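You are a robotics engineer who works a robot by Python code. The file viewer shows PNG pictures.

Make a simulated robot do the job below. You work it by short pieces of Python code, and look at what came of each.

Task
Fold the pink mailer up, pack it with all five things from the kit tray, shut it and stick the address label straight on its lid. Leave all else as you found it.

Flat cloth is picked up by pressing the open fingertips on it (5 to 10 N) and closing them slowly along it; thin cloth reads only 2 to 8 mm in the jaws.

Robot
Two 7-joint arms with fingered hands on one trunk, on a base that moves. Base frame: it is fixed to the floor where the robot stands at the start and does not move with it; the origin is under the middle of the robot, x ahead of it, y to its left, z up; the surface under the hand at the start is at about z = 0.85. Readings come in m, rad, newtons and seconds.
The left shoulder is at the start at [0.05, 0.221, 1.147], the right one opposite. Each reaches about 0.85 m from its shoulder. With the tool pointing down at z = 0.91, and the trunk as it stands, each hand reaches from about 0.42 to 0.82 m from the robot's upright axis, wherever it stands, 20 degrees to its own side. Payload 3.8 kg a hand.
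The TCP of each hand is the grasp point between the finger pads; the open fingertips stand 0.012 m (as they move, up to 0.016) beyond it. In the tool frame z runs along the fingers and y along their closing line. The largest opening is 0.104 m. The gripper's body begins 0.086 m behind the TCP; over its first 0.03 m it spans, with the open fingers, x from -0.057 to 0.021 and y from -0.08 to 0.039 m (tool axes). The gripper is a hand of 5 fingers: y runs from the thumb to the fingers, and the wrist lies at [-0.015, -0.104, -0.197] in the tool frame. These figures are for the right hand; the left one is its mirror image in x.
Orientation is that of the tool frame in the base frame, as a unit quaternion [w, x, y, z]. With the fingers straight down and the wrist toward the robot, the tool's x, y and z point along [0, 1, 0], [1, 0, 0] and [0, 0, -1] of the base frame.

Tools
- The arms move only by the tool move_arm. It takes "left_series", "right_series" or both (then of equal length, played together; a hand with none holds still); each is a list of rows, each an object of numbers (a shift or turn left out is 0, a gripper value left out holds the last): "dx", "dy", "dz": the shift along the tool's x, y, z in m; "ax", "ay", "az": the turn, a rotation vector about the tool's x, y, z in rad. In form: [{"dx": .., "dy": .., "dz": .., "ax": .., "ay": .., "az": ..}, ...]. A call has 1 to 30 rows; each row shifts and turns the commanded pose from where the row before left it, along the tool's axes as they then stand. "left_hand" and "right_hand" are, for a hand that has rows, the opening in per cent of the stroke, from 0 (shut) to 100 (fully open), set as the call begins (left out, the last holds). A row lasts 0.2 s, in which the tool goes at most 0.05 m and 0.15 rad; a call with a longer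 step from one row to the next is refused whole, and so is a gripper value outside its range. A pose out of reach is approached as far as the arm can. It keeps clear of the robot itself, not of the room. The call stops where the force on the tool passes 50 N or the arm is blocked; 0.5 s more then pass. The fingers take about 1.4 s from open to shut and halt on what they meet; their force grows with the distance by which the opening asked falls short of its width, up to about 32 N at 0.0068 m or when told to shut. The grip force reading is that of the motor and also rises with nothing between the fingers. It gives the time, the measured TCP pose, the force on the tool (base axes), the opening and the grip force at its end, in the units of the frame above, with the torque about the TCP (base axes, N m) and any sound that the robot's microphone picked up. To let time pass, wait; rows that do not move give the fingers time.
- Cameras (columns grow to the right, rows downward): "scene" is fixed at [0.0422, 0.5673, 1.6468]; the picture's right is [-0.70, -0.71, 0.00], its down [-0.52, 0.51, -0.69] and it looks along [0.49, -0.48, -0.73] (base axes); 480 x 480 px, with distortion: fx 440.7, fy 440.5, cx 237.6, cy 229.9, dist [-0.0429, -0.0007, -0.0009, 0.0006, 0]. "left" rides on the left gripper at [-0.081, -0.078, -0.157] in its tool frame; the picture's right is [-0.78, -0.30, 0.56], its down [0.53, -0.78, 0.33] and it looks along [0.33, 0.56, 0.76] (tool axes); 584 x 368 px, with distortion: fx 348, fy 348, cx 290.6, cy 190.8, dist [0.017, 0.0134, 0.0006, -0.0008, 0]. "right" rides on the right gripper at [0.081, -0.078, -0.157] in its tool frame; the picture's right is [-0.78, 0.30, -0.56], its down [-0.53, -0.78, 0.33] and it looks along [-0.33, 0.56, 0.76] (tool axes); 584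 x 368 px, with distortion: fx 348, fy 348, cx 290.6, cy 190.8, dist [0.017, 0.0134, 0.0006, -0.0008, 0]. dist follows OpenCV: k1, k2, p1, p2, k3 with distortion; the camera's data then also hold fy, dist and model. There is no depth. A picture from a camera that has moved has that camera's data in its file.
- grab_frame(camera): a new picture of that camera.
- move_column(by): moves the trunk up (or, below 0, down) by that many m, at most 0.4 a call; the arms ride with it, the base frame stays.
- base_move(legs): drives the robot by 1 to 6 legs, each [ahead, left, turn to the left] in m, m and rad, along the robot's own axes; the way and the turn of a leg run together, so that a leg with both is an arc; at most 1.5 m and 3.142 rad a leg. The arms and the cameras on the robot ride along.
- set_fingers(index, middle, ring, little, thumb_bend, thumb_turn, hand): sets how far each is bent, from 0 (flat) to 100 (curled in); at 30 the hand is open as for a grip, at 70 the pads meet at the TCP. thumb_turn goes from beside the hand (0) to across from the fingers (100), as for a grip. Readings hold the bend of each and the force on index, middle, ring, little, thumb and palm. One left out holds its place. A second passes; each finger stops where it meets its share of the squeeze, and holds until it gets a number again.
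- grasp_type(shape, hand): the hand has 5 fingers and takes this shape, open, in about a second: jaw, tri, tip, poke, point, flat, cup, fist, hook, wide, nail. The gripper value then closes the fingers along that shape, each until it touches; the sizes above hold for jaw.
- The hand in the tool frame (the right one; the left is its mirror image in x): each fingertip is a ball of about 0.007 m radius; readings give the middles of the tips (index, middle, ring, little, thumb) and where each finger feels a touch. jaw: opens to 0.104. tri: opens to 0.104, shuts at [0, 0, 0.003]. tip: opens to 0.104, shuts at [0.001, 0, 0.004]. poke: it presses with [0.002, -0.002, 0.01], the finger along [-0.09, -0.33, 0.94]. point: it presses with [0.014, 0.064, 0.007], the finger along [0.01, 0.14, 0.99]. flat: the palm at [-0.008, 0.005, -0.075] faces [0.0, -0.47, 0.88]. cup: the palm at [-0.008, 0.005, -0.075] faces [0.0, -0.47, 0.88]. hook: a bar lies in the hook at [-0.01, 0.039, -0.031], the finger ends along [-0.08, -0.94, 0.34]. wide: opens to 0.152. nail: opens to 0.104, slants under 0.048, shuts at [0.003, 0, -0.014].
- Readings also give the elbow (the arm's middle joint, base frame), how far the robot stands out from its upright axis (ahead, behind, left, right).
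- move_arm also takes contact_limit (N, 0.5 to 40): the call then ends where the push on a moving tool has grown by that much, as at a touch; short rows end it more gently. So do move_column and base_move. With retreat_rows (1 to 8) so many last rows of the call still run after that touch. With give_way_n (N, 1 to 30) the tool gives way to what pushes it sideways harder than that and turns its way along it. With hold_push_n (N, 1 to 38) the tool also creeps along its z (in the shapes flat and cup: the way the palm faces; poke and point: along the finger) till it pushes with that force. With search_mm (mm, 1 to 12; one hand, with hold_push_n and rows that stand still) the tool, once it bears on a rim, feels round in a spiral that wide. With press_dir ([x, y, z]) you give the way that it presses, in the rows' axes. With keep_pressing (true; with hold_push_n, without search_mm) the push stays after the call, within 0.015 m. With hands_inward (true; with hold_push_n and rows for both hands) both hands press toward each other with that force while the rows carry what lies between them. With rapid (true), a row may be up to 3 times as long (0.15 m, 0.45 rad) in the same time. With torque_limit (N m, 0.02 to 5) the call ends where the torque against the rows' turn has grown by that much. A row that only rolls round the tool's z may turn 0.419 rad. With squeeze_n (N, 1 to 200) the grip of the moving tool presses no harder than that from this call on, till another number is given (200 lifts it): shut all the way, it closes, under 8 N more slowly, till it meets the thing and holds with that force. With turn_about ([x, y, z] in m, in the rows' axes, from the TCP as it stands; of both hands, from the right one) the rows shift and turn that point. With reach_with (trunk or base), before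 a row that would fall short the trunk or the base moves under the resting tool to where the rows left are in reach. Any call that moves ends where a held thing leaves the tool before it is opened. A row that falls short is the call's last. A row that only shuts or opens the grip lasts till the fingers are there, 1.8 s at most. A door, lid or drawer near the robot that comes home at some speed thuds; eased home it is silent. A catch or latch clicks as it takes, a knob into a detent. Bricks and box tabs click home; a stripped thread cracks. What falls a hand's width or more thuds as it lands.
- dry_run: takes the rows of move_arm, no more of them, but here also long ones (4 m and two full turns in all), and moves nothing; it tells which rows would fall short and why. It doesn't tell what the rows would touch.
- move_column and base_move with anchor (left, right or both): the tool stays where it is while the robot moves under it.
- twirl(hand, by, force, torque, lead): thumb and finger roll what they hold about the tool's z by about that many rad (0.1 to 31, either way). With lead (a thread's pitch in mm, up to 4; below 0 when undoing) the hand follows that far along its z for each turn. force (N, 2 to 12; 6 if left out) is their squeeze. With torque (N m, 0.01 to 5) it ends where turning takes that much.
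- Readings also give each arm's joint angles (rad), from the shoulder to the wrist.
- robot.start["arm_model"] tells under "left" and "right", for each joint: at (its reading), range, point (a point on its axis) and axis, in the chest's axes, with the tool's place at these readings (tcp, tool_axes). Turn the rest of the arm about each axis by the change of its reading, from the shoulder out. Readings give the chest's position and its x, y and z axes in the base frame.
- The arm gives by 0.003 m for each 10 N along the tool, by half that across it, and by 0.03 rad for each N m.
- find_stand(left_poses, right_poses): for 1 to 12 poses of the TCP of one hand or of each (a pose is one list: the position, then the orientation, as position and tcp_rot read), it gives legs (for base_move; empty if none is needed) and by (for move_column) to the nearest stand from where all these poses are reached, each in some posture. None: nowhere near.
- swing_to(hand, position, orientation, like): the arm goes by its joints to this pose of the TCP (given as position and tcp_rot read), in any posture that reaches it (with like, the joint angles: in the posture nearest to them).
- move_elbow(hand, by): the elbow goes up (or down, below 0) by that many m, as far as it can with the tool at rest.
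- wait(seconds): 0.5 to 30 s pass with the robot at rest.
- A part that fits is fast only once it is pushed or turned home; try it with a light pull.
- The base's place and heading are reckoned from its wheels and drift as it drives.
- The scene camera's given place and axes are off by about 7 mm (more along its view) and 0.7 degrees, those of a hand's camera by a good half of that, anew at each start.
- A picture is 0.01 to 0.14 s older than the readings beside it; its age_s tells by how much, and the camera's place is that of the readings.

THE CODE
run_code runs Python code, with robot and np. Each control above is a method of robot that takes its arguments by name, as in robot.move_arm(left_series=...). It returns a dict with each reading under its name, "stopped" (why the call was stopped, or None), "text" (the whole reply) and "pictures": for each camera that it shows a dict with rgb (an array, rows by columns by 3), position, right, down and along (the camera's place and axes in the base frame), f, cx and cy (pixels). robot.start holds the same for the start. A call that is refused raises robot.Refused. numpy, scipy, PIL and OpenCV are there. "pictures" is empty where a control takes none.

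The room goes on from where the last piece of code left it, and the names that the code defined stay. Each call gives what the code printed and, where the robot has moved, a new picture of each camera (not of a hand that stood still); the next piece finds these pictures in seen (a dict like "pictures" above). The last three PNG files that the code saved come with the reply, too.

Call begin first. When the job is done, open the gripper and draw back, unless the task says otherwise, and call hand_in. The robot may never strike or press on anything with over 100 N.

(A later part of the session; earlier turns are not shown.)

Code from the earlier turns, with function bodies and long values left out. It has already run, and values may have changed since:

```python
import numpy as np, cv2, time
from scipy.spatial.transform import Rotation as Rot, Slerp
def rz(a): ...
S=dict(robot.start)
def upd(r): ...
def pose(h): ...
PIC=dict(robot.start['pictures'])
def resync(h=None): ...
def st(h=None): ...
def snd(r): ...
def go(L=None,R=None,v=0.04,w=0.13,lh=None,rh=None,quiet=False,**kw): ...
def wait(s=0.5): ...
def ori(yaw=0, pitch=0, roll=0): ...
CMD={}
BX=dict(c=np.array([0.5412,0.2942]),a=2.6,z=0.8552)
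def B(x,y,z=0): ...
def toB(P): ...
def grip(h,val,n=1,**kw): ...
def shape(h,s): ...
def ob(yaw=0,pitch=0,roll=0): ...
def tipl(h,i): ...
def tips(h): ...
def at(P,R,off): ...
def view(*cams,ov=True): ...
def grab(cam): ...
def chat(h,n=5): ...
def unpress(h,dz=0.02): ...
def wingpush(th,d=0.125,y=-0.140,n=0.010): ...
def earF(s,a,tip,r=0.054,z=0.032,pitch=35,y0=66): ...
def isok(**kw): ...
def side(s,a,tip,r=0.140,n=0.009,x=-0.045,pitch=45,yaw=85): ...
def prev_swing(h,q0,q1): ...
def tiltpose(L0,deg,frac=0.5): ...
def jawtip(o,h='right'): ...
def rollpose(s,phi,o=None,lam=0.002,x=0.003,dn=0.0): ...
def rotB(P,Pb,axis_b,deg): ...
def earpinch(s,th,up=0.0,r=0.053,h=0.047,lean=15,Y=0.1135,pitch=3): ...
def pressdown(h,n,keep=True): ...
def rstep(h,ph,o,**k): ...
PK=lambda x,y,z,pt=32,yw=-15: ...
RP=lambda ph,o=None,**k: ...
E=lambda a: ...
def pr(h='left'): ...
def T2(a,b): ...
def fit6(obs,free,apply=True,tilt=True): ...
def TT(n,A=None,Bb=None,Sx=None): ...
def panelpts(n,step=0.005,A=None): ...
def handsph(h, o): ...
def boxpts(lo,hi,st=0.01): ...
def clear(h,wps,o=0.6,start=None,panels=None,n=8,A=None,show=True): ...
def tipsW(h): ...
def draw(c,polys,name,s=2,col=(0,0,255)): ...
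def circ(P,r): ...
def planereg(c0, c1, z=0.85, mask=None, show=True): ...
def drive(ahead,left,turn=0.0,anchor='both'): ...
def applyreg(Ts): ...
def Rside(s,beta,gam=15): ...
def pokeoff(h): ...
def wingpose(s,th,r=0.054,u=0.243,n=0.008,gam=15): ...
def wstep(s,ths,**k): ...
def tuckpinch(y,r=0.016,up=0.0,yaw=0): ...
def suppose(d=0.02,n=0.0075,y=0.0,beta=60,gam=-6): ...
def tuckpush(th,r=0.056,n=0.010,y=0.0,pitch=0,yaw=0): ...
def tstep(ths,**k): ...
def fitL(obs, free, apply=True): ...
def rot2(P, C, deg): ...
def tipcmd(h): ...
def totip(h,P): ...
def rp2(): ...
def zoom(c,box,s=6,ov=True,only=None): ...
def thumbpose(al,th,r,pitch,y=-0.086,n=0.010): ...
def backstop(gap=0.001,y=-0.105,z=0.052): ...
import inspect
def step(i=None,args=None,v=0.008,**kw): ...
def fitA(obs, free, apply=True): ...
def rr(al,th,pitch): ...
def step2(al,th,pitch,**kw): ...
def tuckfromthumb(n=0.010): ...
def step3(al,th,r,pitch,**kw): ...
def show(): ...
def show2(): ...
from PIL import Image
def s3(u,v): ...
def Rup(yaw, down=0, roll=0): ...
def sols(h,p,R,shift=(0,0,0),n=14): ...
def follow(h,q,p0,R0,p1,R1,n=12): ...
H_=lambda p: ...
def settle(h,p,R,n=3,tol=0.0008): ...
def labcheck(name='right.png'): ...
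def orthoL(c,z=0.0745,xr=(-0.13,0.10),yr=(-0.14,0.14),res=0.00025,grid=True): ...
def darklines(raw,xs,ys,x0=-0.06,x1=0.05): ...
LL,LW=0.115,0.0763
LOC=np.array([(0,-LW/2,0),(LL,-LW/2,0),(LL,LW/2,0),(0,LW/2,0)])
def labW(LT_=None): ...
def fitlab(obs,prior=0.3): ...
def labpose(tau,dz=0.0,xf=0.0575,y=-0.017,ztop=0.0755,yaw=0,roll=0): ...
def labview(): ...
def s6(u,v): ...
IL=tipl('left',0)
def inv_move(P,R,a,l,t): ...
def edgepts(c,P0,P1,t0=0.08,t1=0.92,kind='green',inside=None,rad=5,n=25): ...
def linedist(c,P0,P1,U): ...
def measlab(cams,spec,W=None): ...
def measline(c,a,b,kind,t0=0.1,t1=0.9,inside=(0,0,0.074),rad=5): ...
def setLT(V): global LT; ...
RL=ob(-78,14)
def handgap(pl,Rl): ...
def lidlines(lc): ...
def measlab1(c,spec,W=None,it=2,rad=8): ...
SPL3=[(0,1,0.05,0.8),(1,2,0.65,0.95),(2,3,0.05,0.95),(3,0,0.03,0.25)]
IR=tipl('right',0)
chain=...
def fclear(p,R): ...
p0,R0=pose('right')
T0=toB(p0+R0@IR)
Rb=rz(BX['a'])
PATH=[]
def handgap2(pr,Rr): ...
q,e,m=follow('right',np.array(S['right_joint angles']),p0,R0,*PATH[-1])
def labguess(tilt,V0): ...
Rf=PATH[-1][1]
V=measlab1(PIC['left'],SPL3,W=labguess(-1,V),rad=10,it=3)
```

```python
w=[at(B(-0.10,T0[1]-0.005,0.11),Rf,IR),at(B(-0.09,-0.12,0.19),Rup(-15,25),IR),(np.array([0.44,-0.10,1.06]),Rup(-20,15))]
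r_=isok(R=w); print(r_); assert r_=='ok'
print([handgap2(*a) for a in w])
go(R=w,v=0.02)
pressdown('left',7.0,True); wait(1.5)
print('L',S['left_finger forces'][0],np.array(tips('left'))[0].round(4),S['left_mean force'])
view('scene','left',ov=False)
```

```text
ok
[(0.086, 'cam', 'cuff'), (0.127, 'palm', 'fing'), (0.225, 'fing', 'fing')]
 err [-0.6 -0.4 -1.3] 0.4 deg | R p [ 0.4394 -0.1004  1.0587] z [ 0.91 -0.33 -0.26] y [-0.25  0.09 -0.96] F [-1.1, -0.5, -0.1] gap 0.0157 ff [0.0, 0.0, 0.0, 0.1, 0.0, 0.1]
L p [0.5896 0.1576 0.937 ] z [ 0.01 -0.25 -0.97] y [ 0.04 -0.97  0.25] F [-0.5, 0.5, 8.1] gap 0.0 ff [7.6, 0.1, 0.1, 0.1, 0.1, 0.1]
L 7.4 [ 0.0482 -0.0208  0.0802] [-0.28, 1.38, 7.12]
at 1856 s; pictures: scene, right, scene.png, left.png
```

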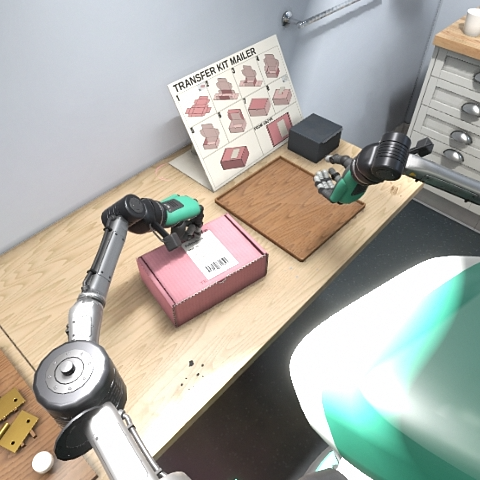

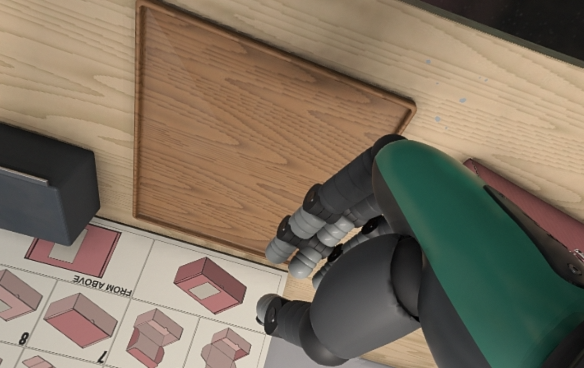

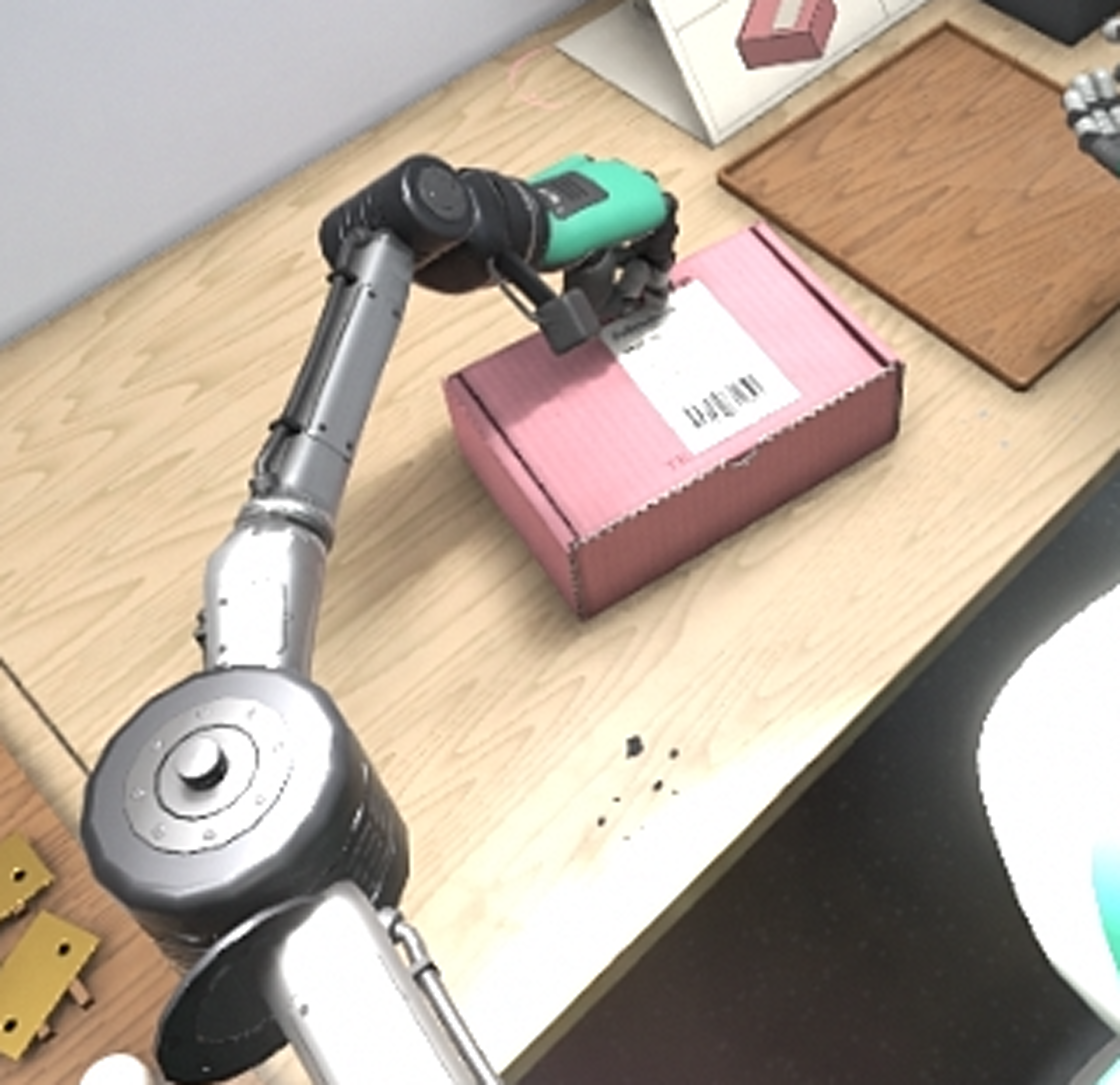

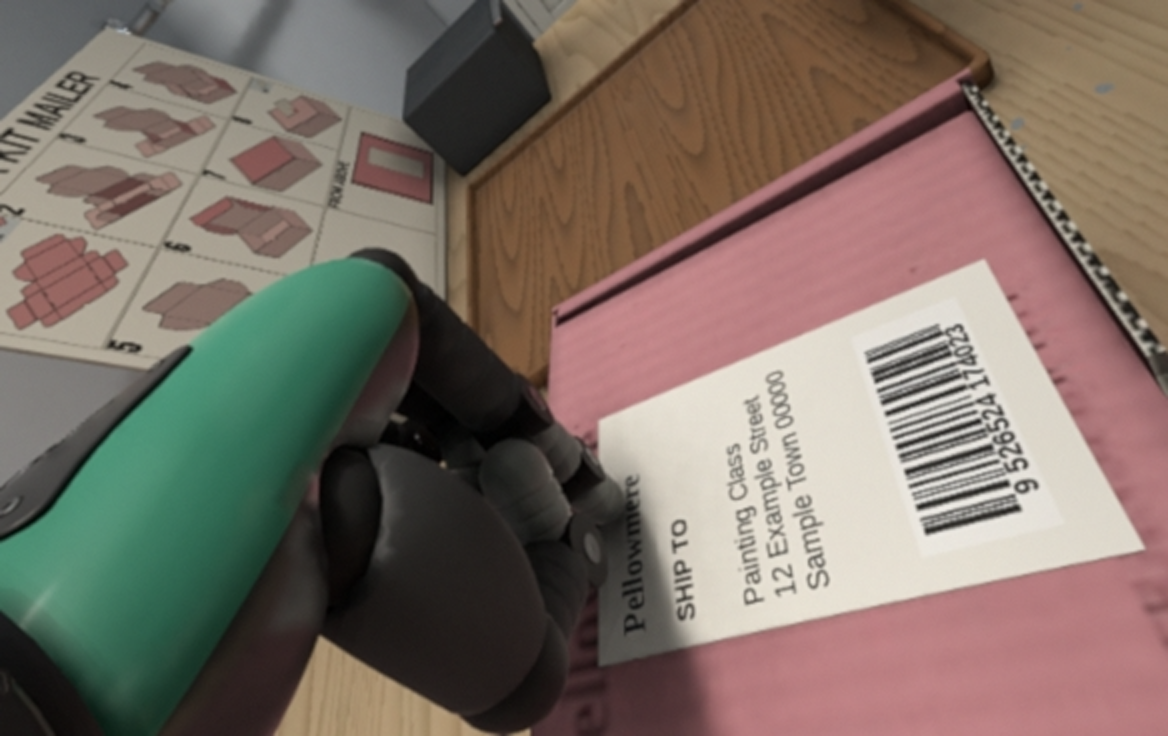

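```python
import io,contextlib
def zlid(x): return 0.0737+(x-0.047)*0.04
def lift_left():
    resync('left'); c=CMD['left']; go(L=(c[0]+np.array([0,0,0.014]),c[1]),v=0.004,quiet=True)
def presspt(x,y,n=7.0):
    w=[at(B(x,y+0.004,zlid(x)+0.018),RL,IL),at(B(x,y+0.004,zlid(x)+0.009),RL,IL)]
    r_=isok(L=w); assert r_=='ok',r_
    go(L=w[0],v=0.012,quiet=True); go(L=w[1],v=0.003,quiet=True)
    with contextlib.redirect_stdout(io.StringIO()) as f: pressdown('left',n,True)
    wait(1.2)
    print((x,y),'F',S['left_finger forces'][0],S['left_mean force'],np.array(tips('left'))[0].round(4),[l for l in f.getvalue().splitlines() if 'heard' in l or 'STOP' in l])
    lift_left()
lift_left()
for x,y in ((-0.004,-0.017),(-0.048,-0.017)): presspt(x,y)
view('scene','left',ov=False)
```

```text
(-0.004, -0.017) F 7.1 [-0.24, 1.52, 7.49] [-0.0034 -0.0127  0.0798] []
 err [ 0.5  0.8 -5.3] 0.4 deg | L p [0.541  0.1732 0.9445] z [ 0.01 -0.23 -0.97] y [ 0.05 -0.97  0.23] F [0.4, -0.1, 0.5] gap 0.0 ff [0.0, 0.1, 0.0, 0.1, 0.1, 0.1]
 err [ 0.  -1.1 -6.1] 0.4 deg | L p [0.497  0.1784 0.9379] z [ 0.01 -0.24 -0.97] y [ 0.04 -0.97  0.24] F [-0.2, -0.2, -0.2] gap 0.0 ff [0.1, 0.1, 0.1, 0.0, 0.0, 0.1]
(-0.048, -0.017) F 6.7 [-1.81, 0.71, 6.59] [-0.0479 -0.0126  0.0771] []
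 err [ 0.7  1.5 -3.7] 0.2 deg | L p [0.4973 0.181  0.9439] z [ 0.01 -0.24 -0.97] y [ 0.04 -0.97  0.24] F [0.0, -0.5, 0.3] gap 0.0 ff [0.1, 0.0, 0.0, 0.0, 0.1, 0.1]
at 1870 s; pictures: scene, left, scene.png, left.png
```

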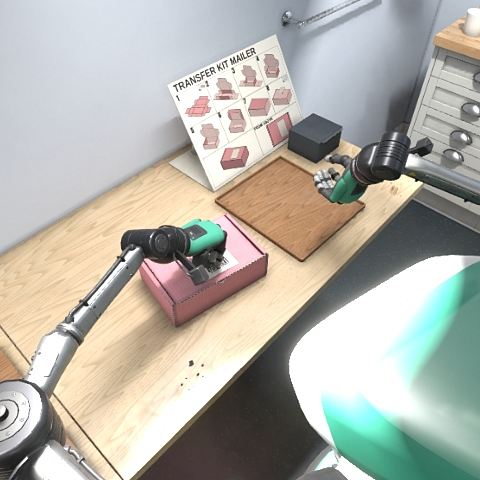

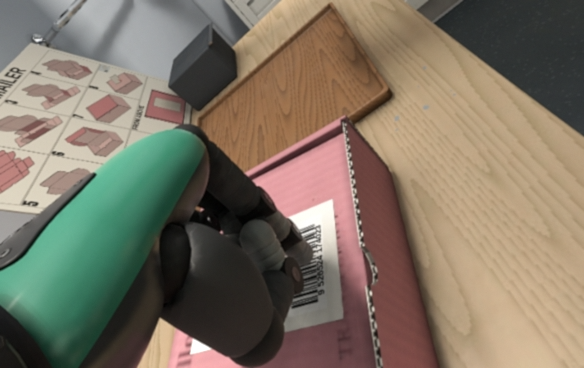

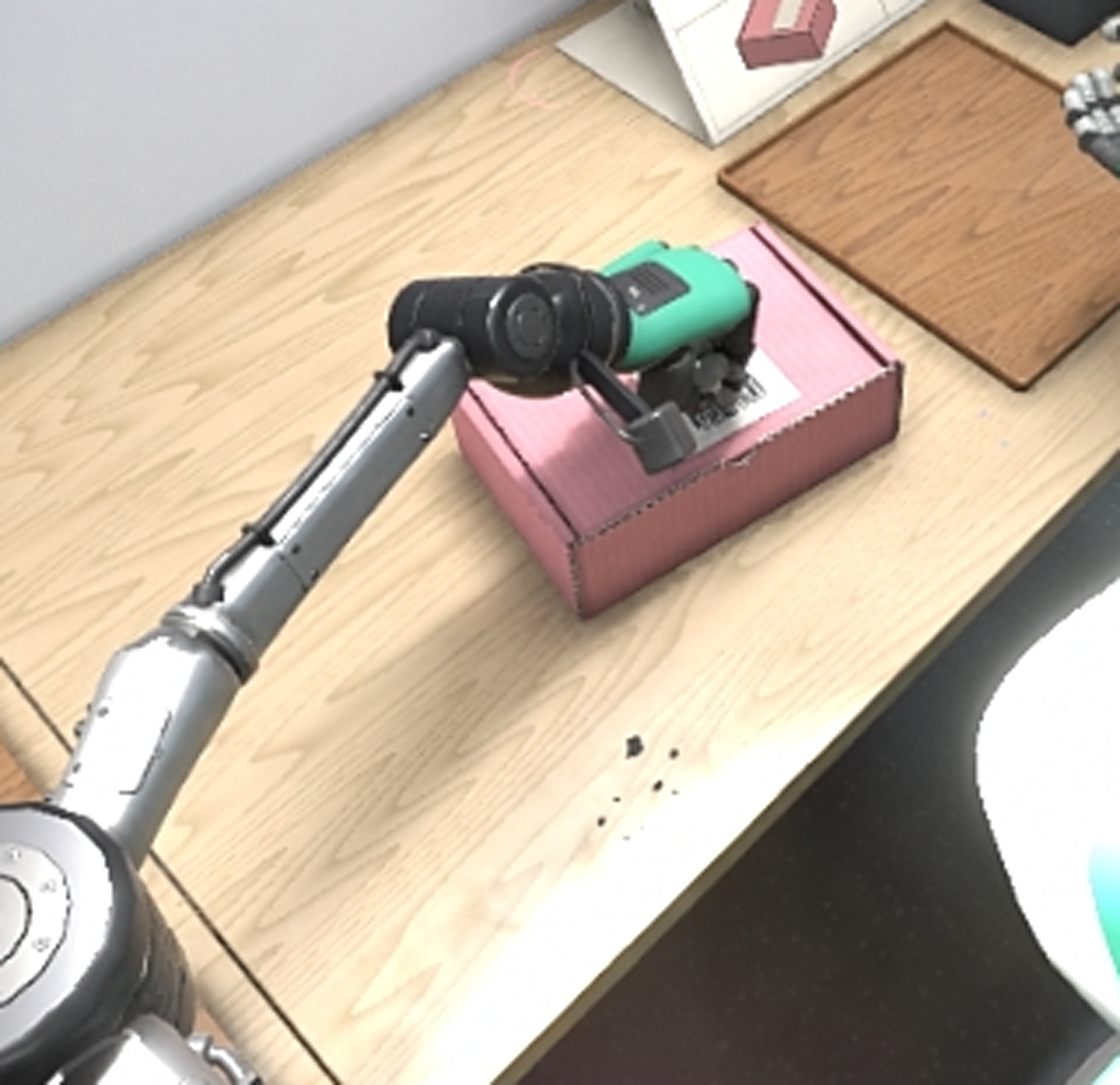

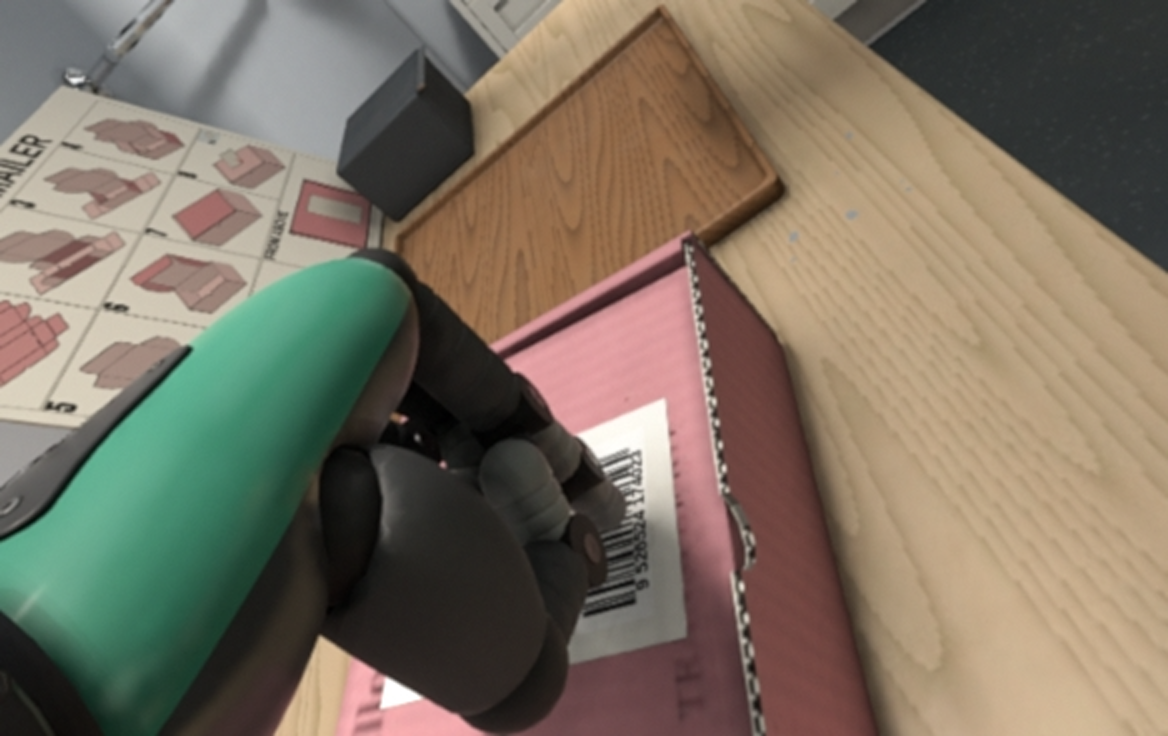

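```python
def lift_left():
    resync('left'); c=CMD['left']
    with contextlib.redirect_stdout(io.StringIO()): go(L=(c[0]+np.array([0,0,0.016]),c[1]),v=0.004,quiet=True)
    wait(0.5); resync('left')
wait(0.5); resync('left')
for x,y in ((-0.050,0.009),(-0.050,-0.044),(-0.005,-0.044),(0.040,-0.044),(0.040,0.009),(-0.005,0.009),(0.02,-0.017),(-0.026,-0.017)): presspt(x,y)
vp=(B(0.0,0.12,0.19),ob(-70,0)); r_=isok(L=[vp]); assert r_=='ok',r_
go(L=vp,v=0.02); wait(0.6)
view('scene','left',ov=False)
V=measlab1(PIC['left'],[(0,1,0.05,0.95),(1,2,0.05,0.95),(2,3,0.05,0.95),(3,0,0.05,0.95)],W=V,rad=8,it=3)
Image.fromarray(orthoL(PIC['left'],z=0.072,grid=False)[0]).save('a.png')
```

```text
(-0.05, 0.009) F 7.3 [0.02, 0.63, 6.93] [-0.0488  0.013   0.0765] []
(-0.05, -0.044) F 7.9 [-0.2, 1.24, 6.99] [-0.0494 -0.0415  0.0754] []
(-0.005, -0.044) F 7.6 [0.39, 0.9, 7.66] [-0.0027 -0.0384  0.0798] []
(0.04, -0.044) F 7.4 [0.92, 1.11, 7.69] [ 0.0421 -0.038   0.0812] []
(0.04, 0.009) F 6.8 [0.82, 1.68, 6.95] [0.0396 0.013  0.0801] []
(-0.005, 0.009) F 7.3 [-1.97, 1.13, 7.52] [-0.0041  0.0141  0.0786] []
(0.02, -0.017) F 6.7 [-0.29, 1.12, 6.42] [ 0.0229 -0.0108  0.0792] []
(-0.026, -0.017) F 7.1 [-0.02, 1.29, 7.06] [-0.0267 -0.0104  0.0775] []
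 err [ 0.4 -1.1 -0.1] 0.3 deg | L p [0.5635 0.3001 1.0438] z [ 0.  0. -1.] y [ 0.19 -0.98  0.  ] F [-0.4, -0.7, 0.6] gap 0.0 ff [0.1, 0.0, 0.0, 0.0, 0.1, 0.1]
med 0.08 [[-0.0613, -0.0563, 0.0695], [0.0537, -0.0569, 0.0733], [0.0541, 0.0194, 0.0726], [-0.0609, 0.02, 0.0689]]
far edge yaw -0.32 roll -0.51 | long edge yaw -0.30 tilt -1.89
at 1929 s; pictures: scene, left, scene.png, left.png, a.png
```

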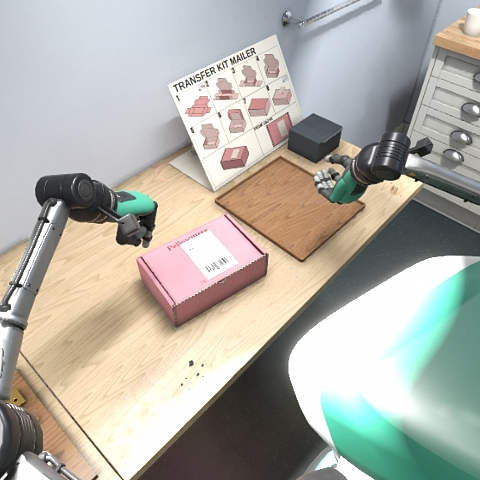

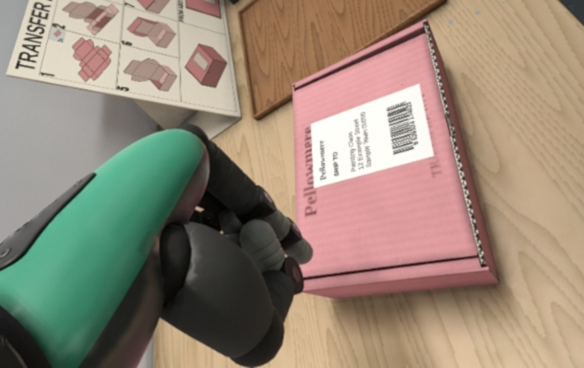

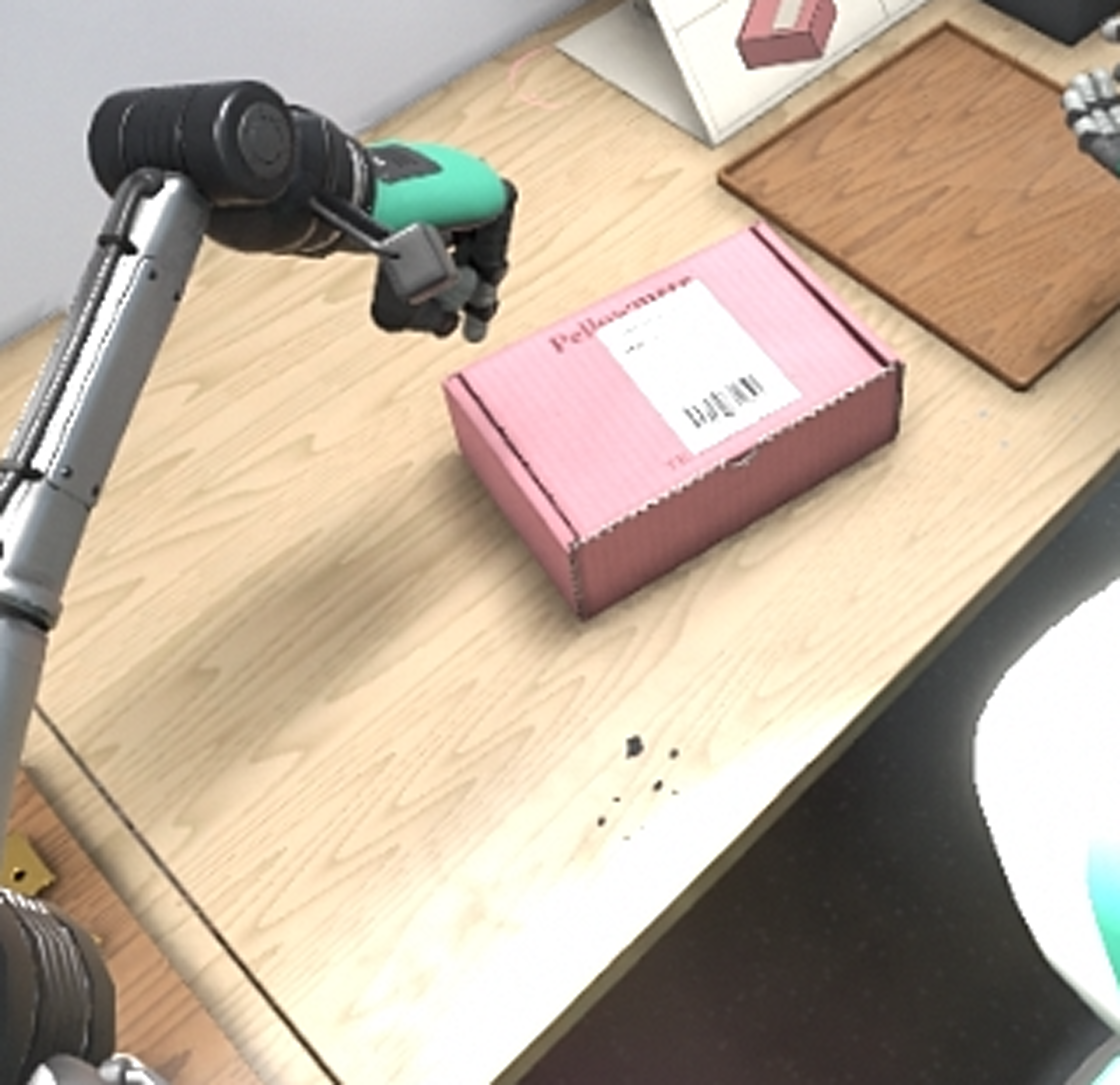

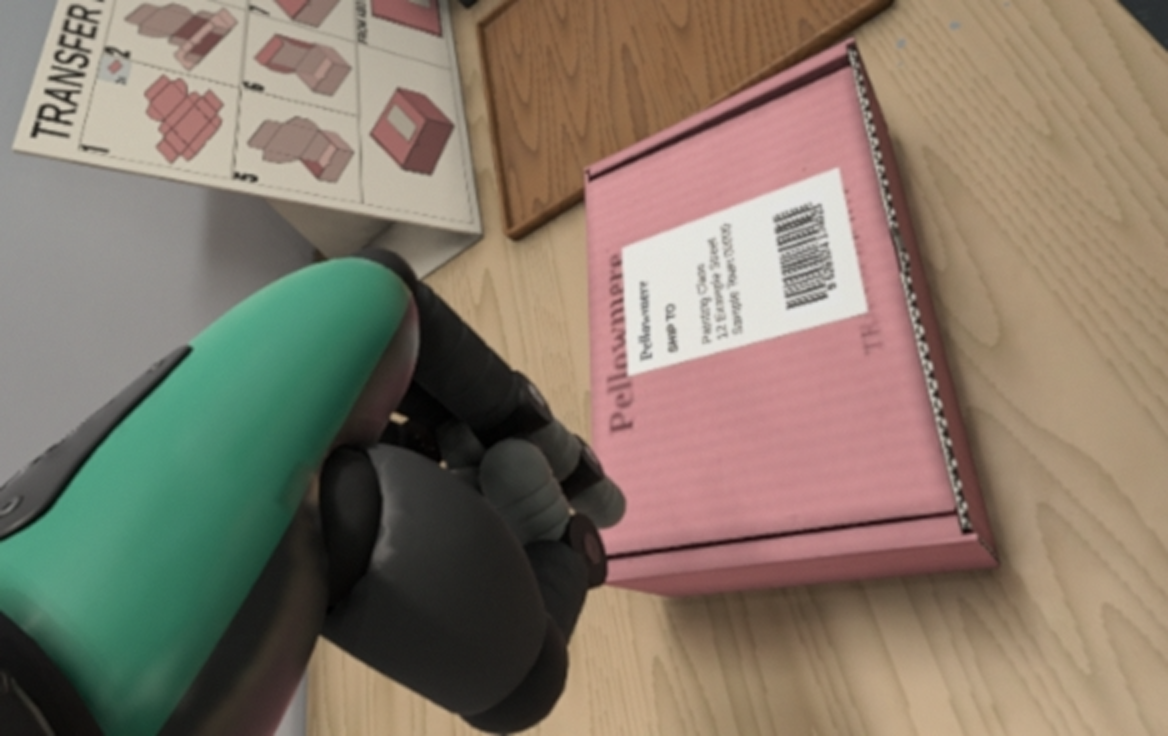

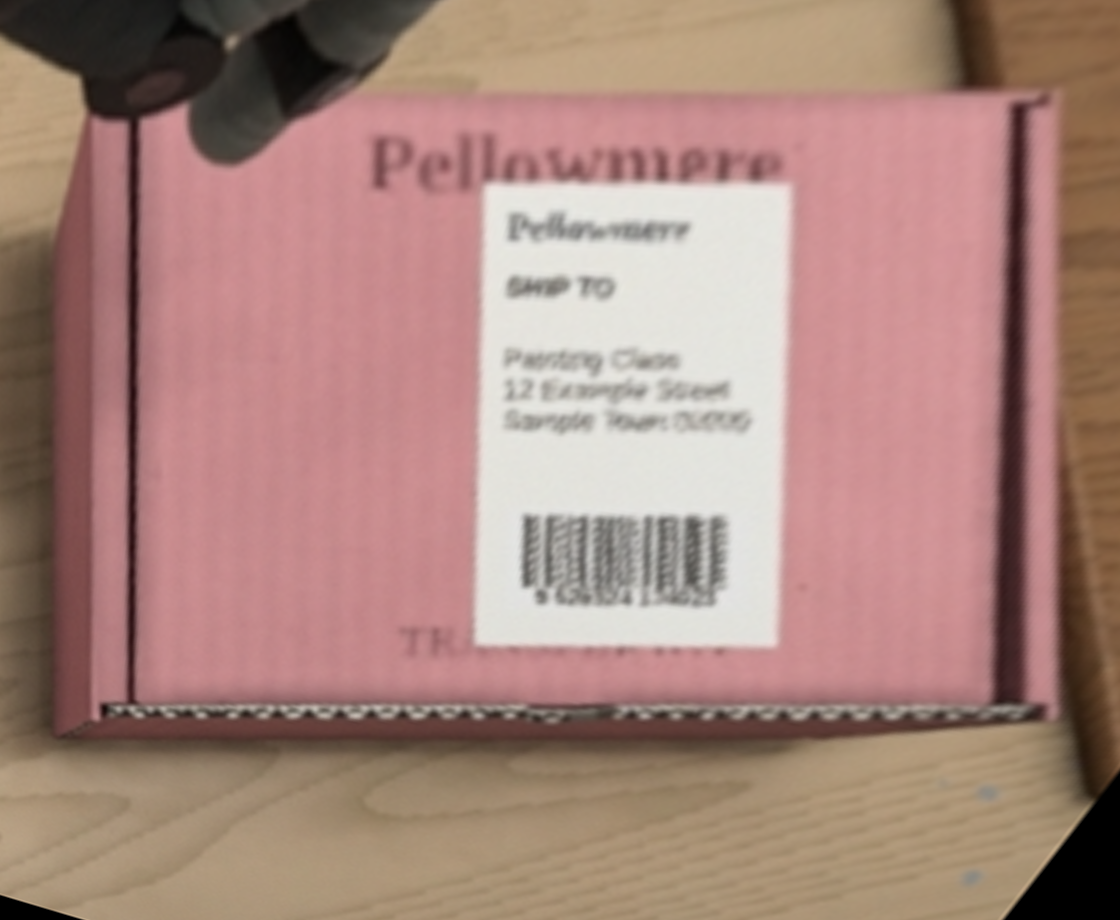

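```python
V_before=V.copy(); C_before=grab('scene')
w=[at(B(0.0,0.03,0.14),RL,IL),at(B(-0.004,-0.013,0.10),RL,IL)]; assert isok(L=w)=='ok'
go(L=w,v=0.02,quiet=True)
presspt(-0.004,-0.017,12.0)
# light rub along the label
go(L=at(B(0.015,-0.013,zlid(0.015)+0.018),RL,IL),v=0.01,quiet=True); go(L=at(B(0.015,-0.013,zlid(0.015)+0.009),RL,IL),v=0.003,quiet=True)
pressdown('left',3.0,False)
R=pose('left')[1]; dn=R.T@np.array([0,0,-1.]); d=R.T@(rz(BX['a'])@np.array([-0.001,0,0]))
rows=[dict(dx=float(d[0]),dy=float(d[1]),dz=float(d[2]))]*8
r=upd(robot.move_arm(left_series=rows,hold_push_n=3.0,press_dir=[float(a) for a in dn])); snd(r)
print(r['stopped'],S['left_wrist_force'],S['left_finger forces'],np.array(tips('left'))[0].round(4))
lift_left()
go(L=vp,v=0.02); wait(0.6)
view('scene','left',ov=False)
V=measlab1(PIC['left'],[(0,1,0.05,0.95),(1,2,0.05,0.95),(2,3,0.05,0.95),(3,0,0.05,0.95)],W=V,rad=10,it=3)
Image.fromarray(orthoL(PIC['left'],z=0.072,grid=False)[0]).save('a.png')
```

```text
(-0.004, -0.017) F 11.4 [1.11, 0.5, 11.92] [-0.0024 -0.0148  0.0797] []
L p [0.5586 0.1696 0.9358] z [ 0.01 -0.25 -0.97] y [ 0.05 -0.97  0.25] F [-0.9, 0.3, 4.3] gap 0.0 ff [4.0, 0.1, 0.0, 0.0, 0.0, 0.1]
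None [1.5, -0.5, 3.9] [3.9, 0.1, 0.0, 0.0, 0.0, 0.0] [ 0.0072 -0.0141  0.0789]
 err [ 0.3 -0.4  0.1] 0.3 deg | L p [0.5634 0.3008 1.044 ] z [-0. -0. -1.] y [ 0.18 -0.98 -0.  ] F [0.3, -0.2, 0.8] gap 0.0 ff [0.1, 0.0, 0.0, 0.1, 0.1, 0.0]
med 0.09 [[-0.0614, -0.0546, 0.0704], [0.0535, -0.0555, 0.0739], [0.0541, 0.0208, 0.0734], [-0.0608, 0.0217, 0.0699]]
far edge yaw -0.45 roll -0.39 | long edge yaw -0.44 tilt -1.78
at 1947 s; pictures: scene, scene.png, left.png, a.png
```

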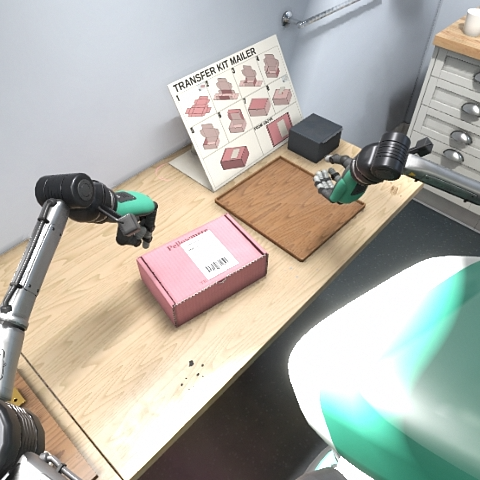

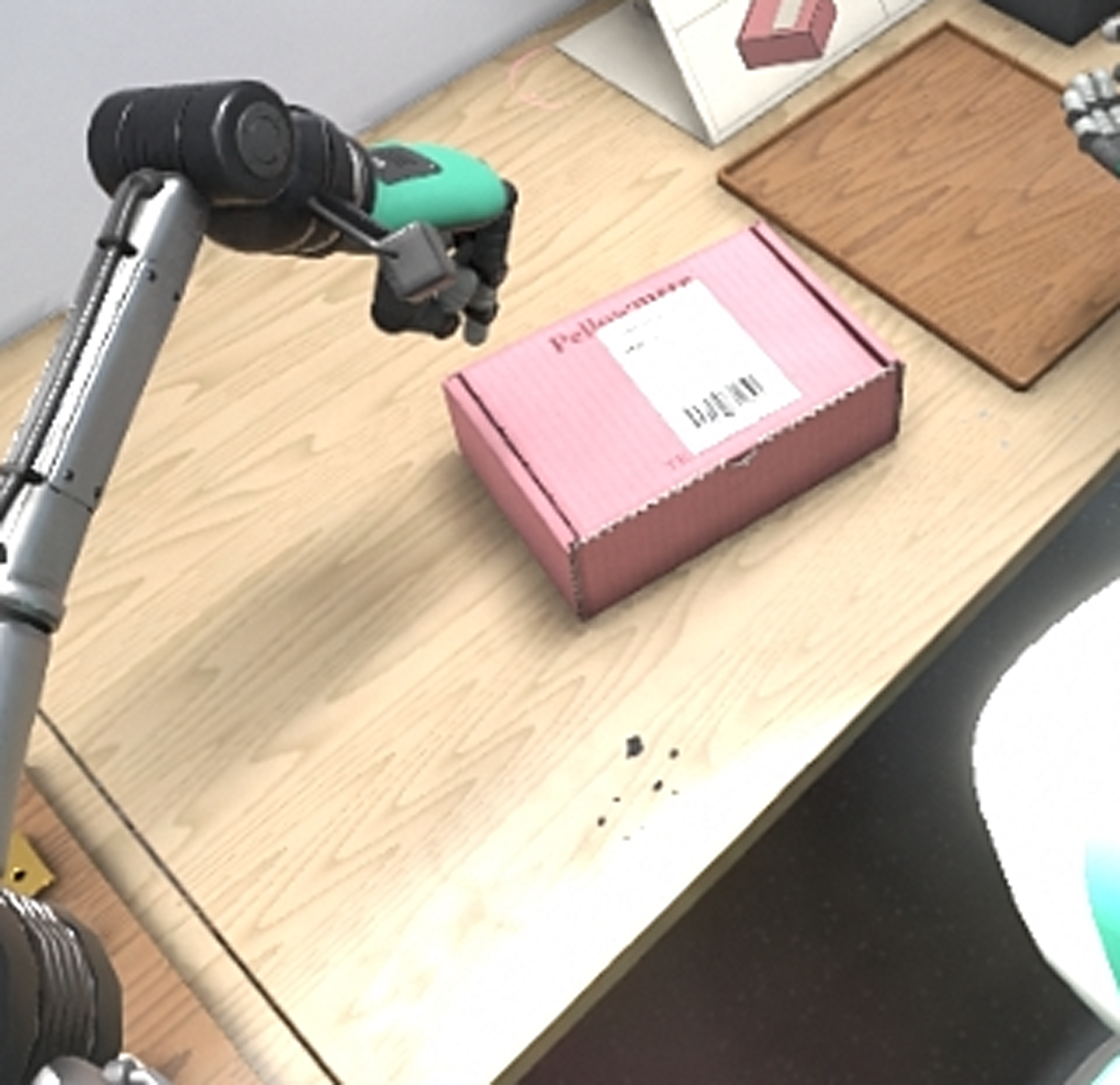

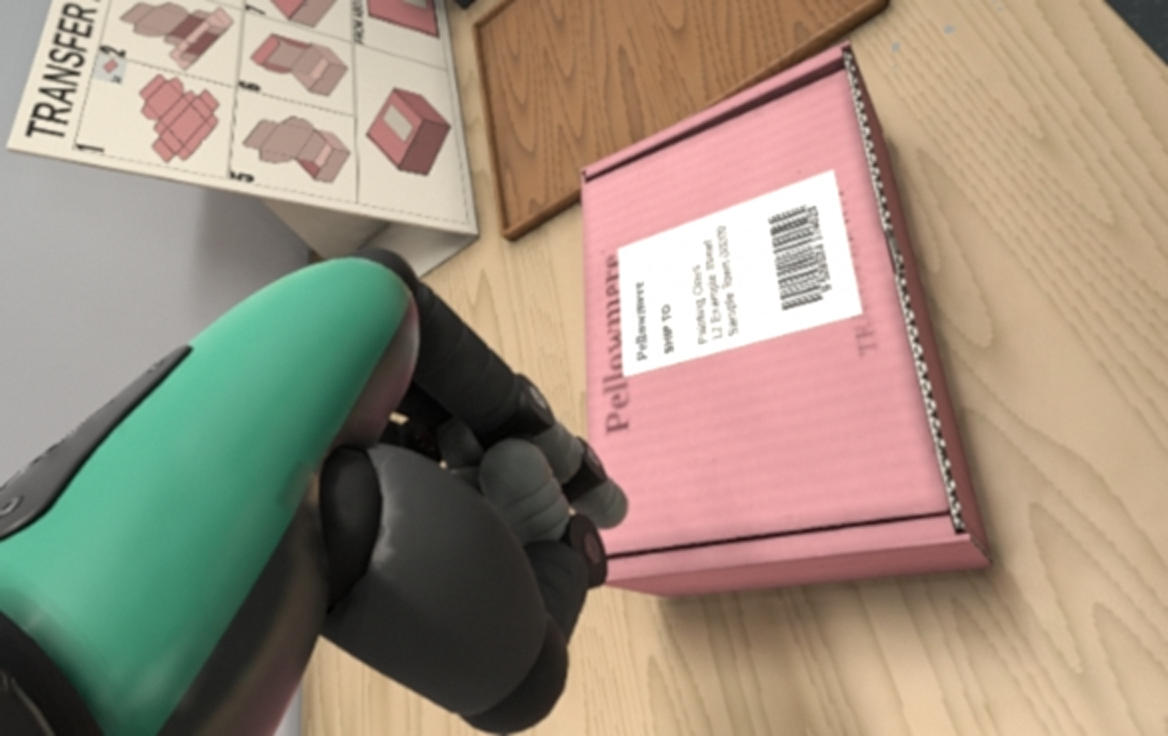

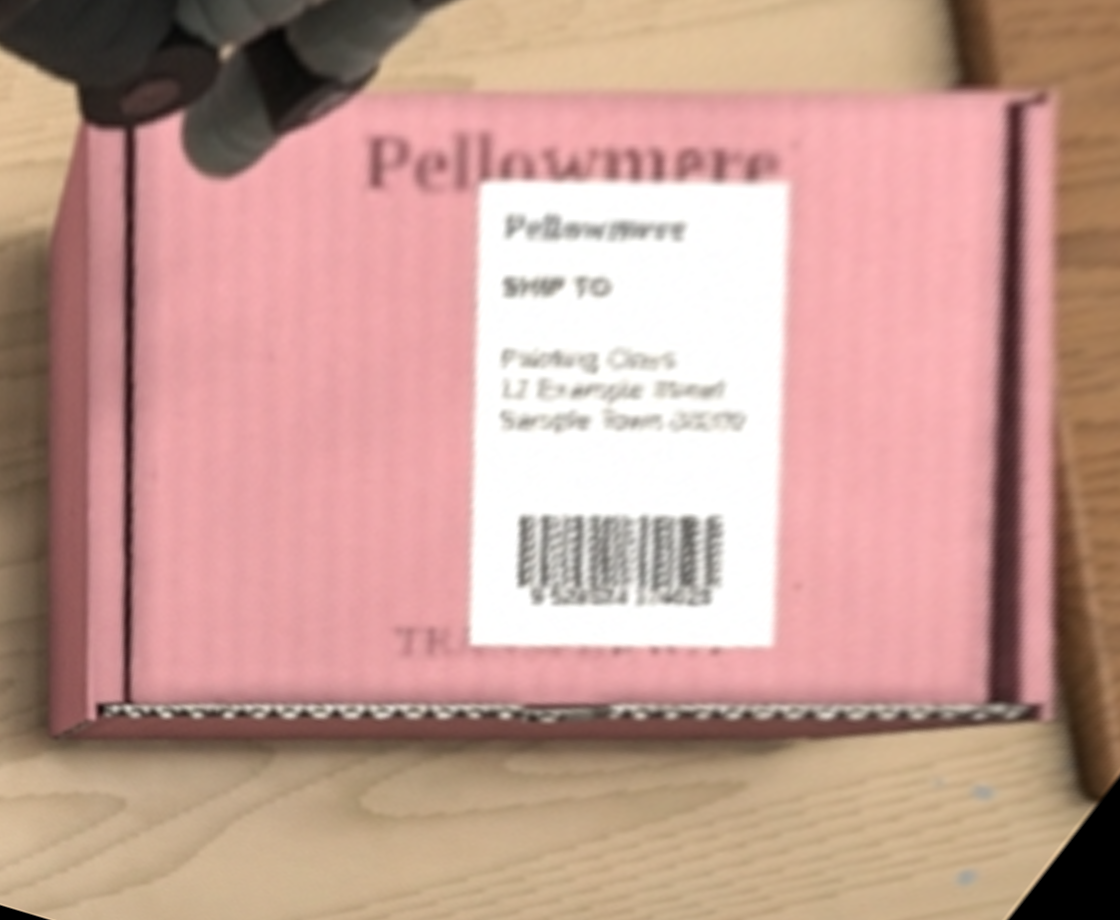

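```python
wl3=[(np.array([0.44,0.40,1.12]),ori(-45,5))]; wr3=[(np.array([0.38,-0.16,1.12]),Rup(-25,15))]
print(isok(L=wl3),isok(R=wr3)); assert isok(L=wl3)=='ok' and isok(R=wr3)=='ok'
go(L=wl3,v=0.03); go(R=wr3,v=0.03)
shape('left','jaw'); shape('right','jaw')
grip('left',100,2,squeeze_n=200); grip('right',100,2,squeeze_n=200)
wait(15); st()
now=grab('scene')['rgb']; s0=robot.start['pictures']['scene']['rgb']
Image.fromarray(cv2.resize(np.hstack([s0,now]),None,fx=1.8,fy=1.8,interpolation=cv2.INTER_CUBIC)).save('a.png')
bl=(s0.astype(float)*0.5+now*0.5).astype(np.uint8); Image.fromarray(cv2.resize(bl,None,fx=2.4,fy=2.4,interpolation=cv2.INTER_CUBIC)).save('b.png')
view('left',ov=False)
```

```text
ok ok
 err [-1.3  0.1  0.7] 0.2 deg | L p [0.4387 0.4001 1.1207] z [ 0.06 -0.06 -1.  ] y [ 0.7  -0.71  0.09] F [0.3, -0.6, -0.4] gap 0.0 ff [0.0, 0.0, 0.0, 0.0, 0.1, 0.0]
 err [-1.   0.1 -0.3] 0.2 deg | R p [ 0.379  -0.1599  1.1197] z [ 0.88 -0.41 -0.26] y [-0.24  0.11 -0.97] F [0.0, -0.4, 1.0] gap 0.0157 ff [0.0, 0.0, 0.0, 0.0, 0.1, 0.1]
L p [0.4396 0.3997 1.1208] z [ 0.06 -0.06 -1.  ] y [ 0.7  -0.71  0.08] F [-0.2, -0.2, 1.4] gap 0.1029 ff [0.0, 0.0, 0.1, 0.0, 0.0, 0.0]
R p [ 0.3792 -0.1597  1.1195] z [ 0.88 -0.41 -0.26] y [-0.24  0.11 -0.97] F [0.4, 0.5, 0.7] gap 0.098 ff [0.0, 0.0, 0.0, 0.0, 0.0, 0.0]
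at 1970 s; pictures: scene, right, left, a.png, b.png, left.png
```

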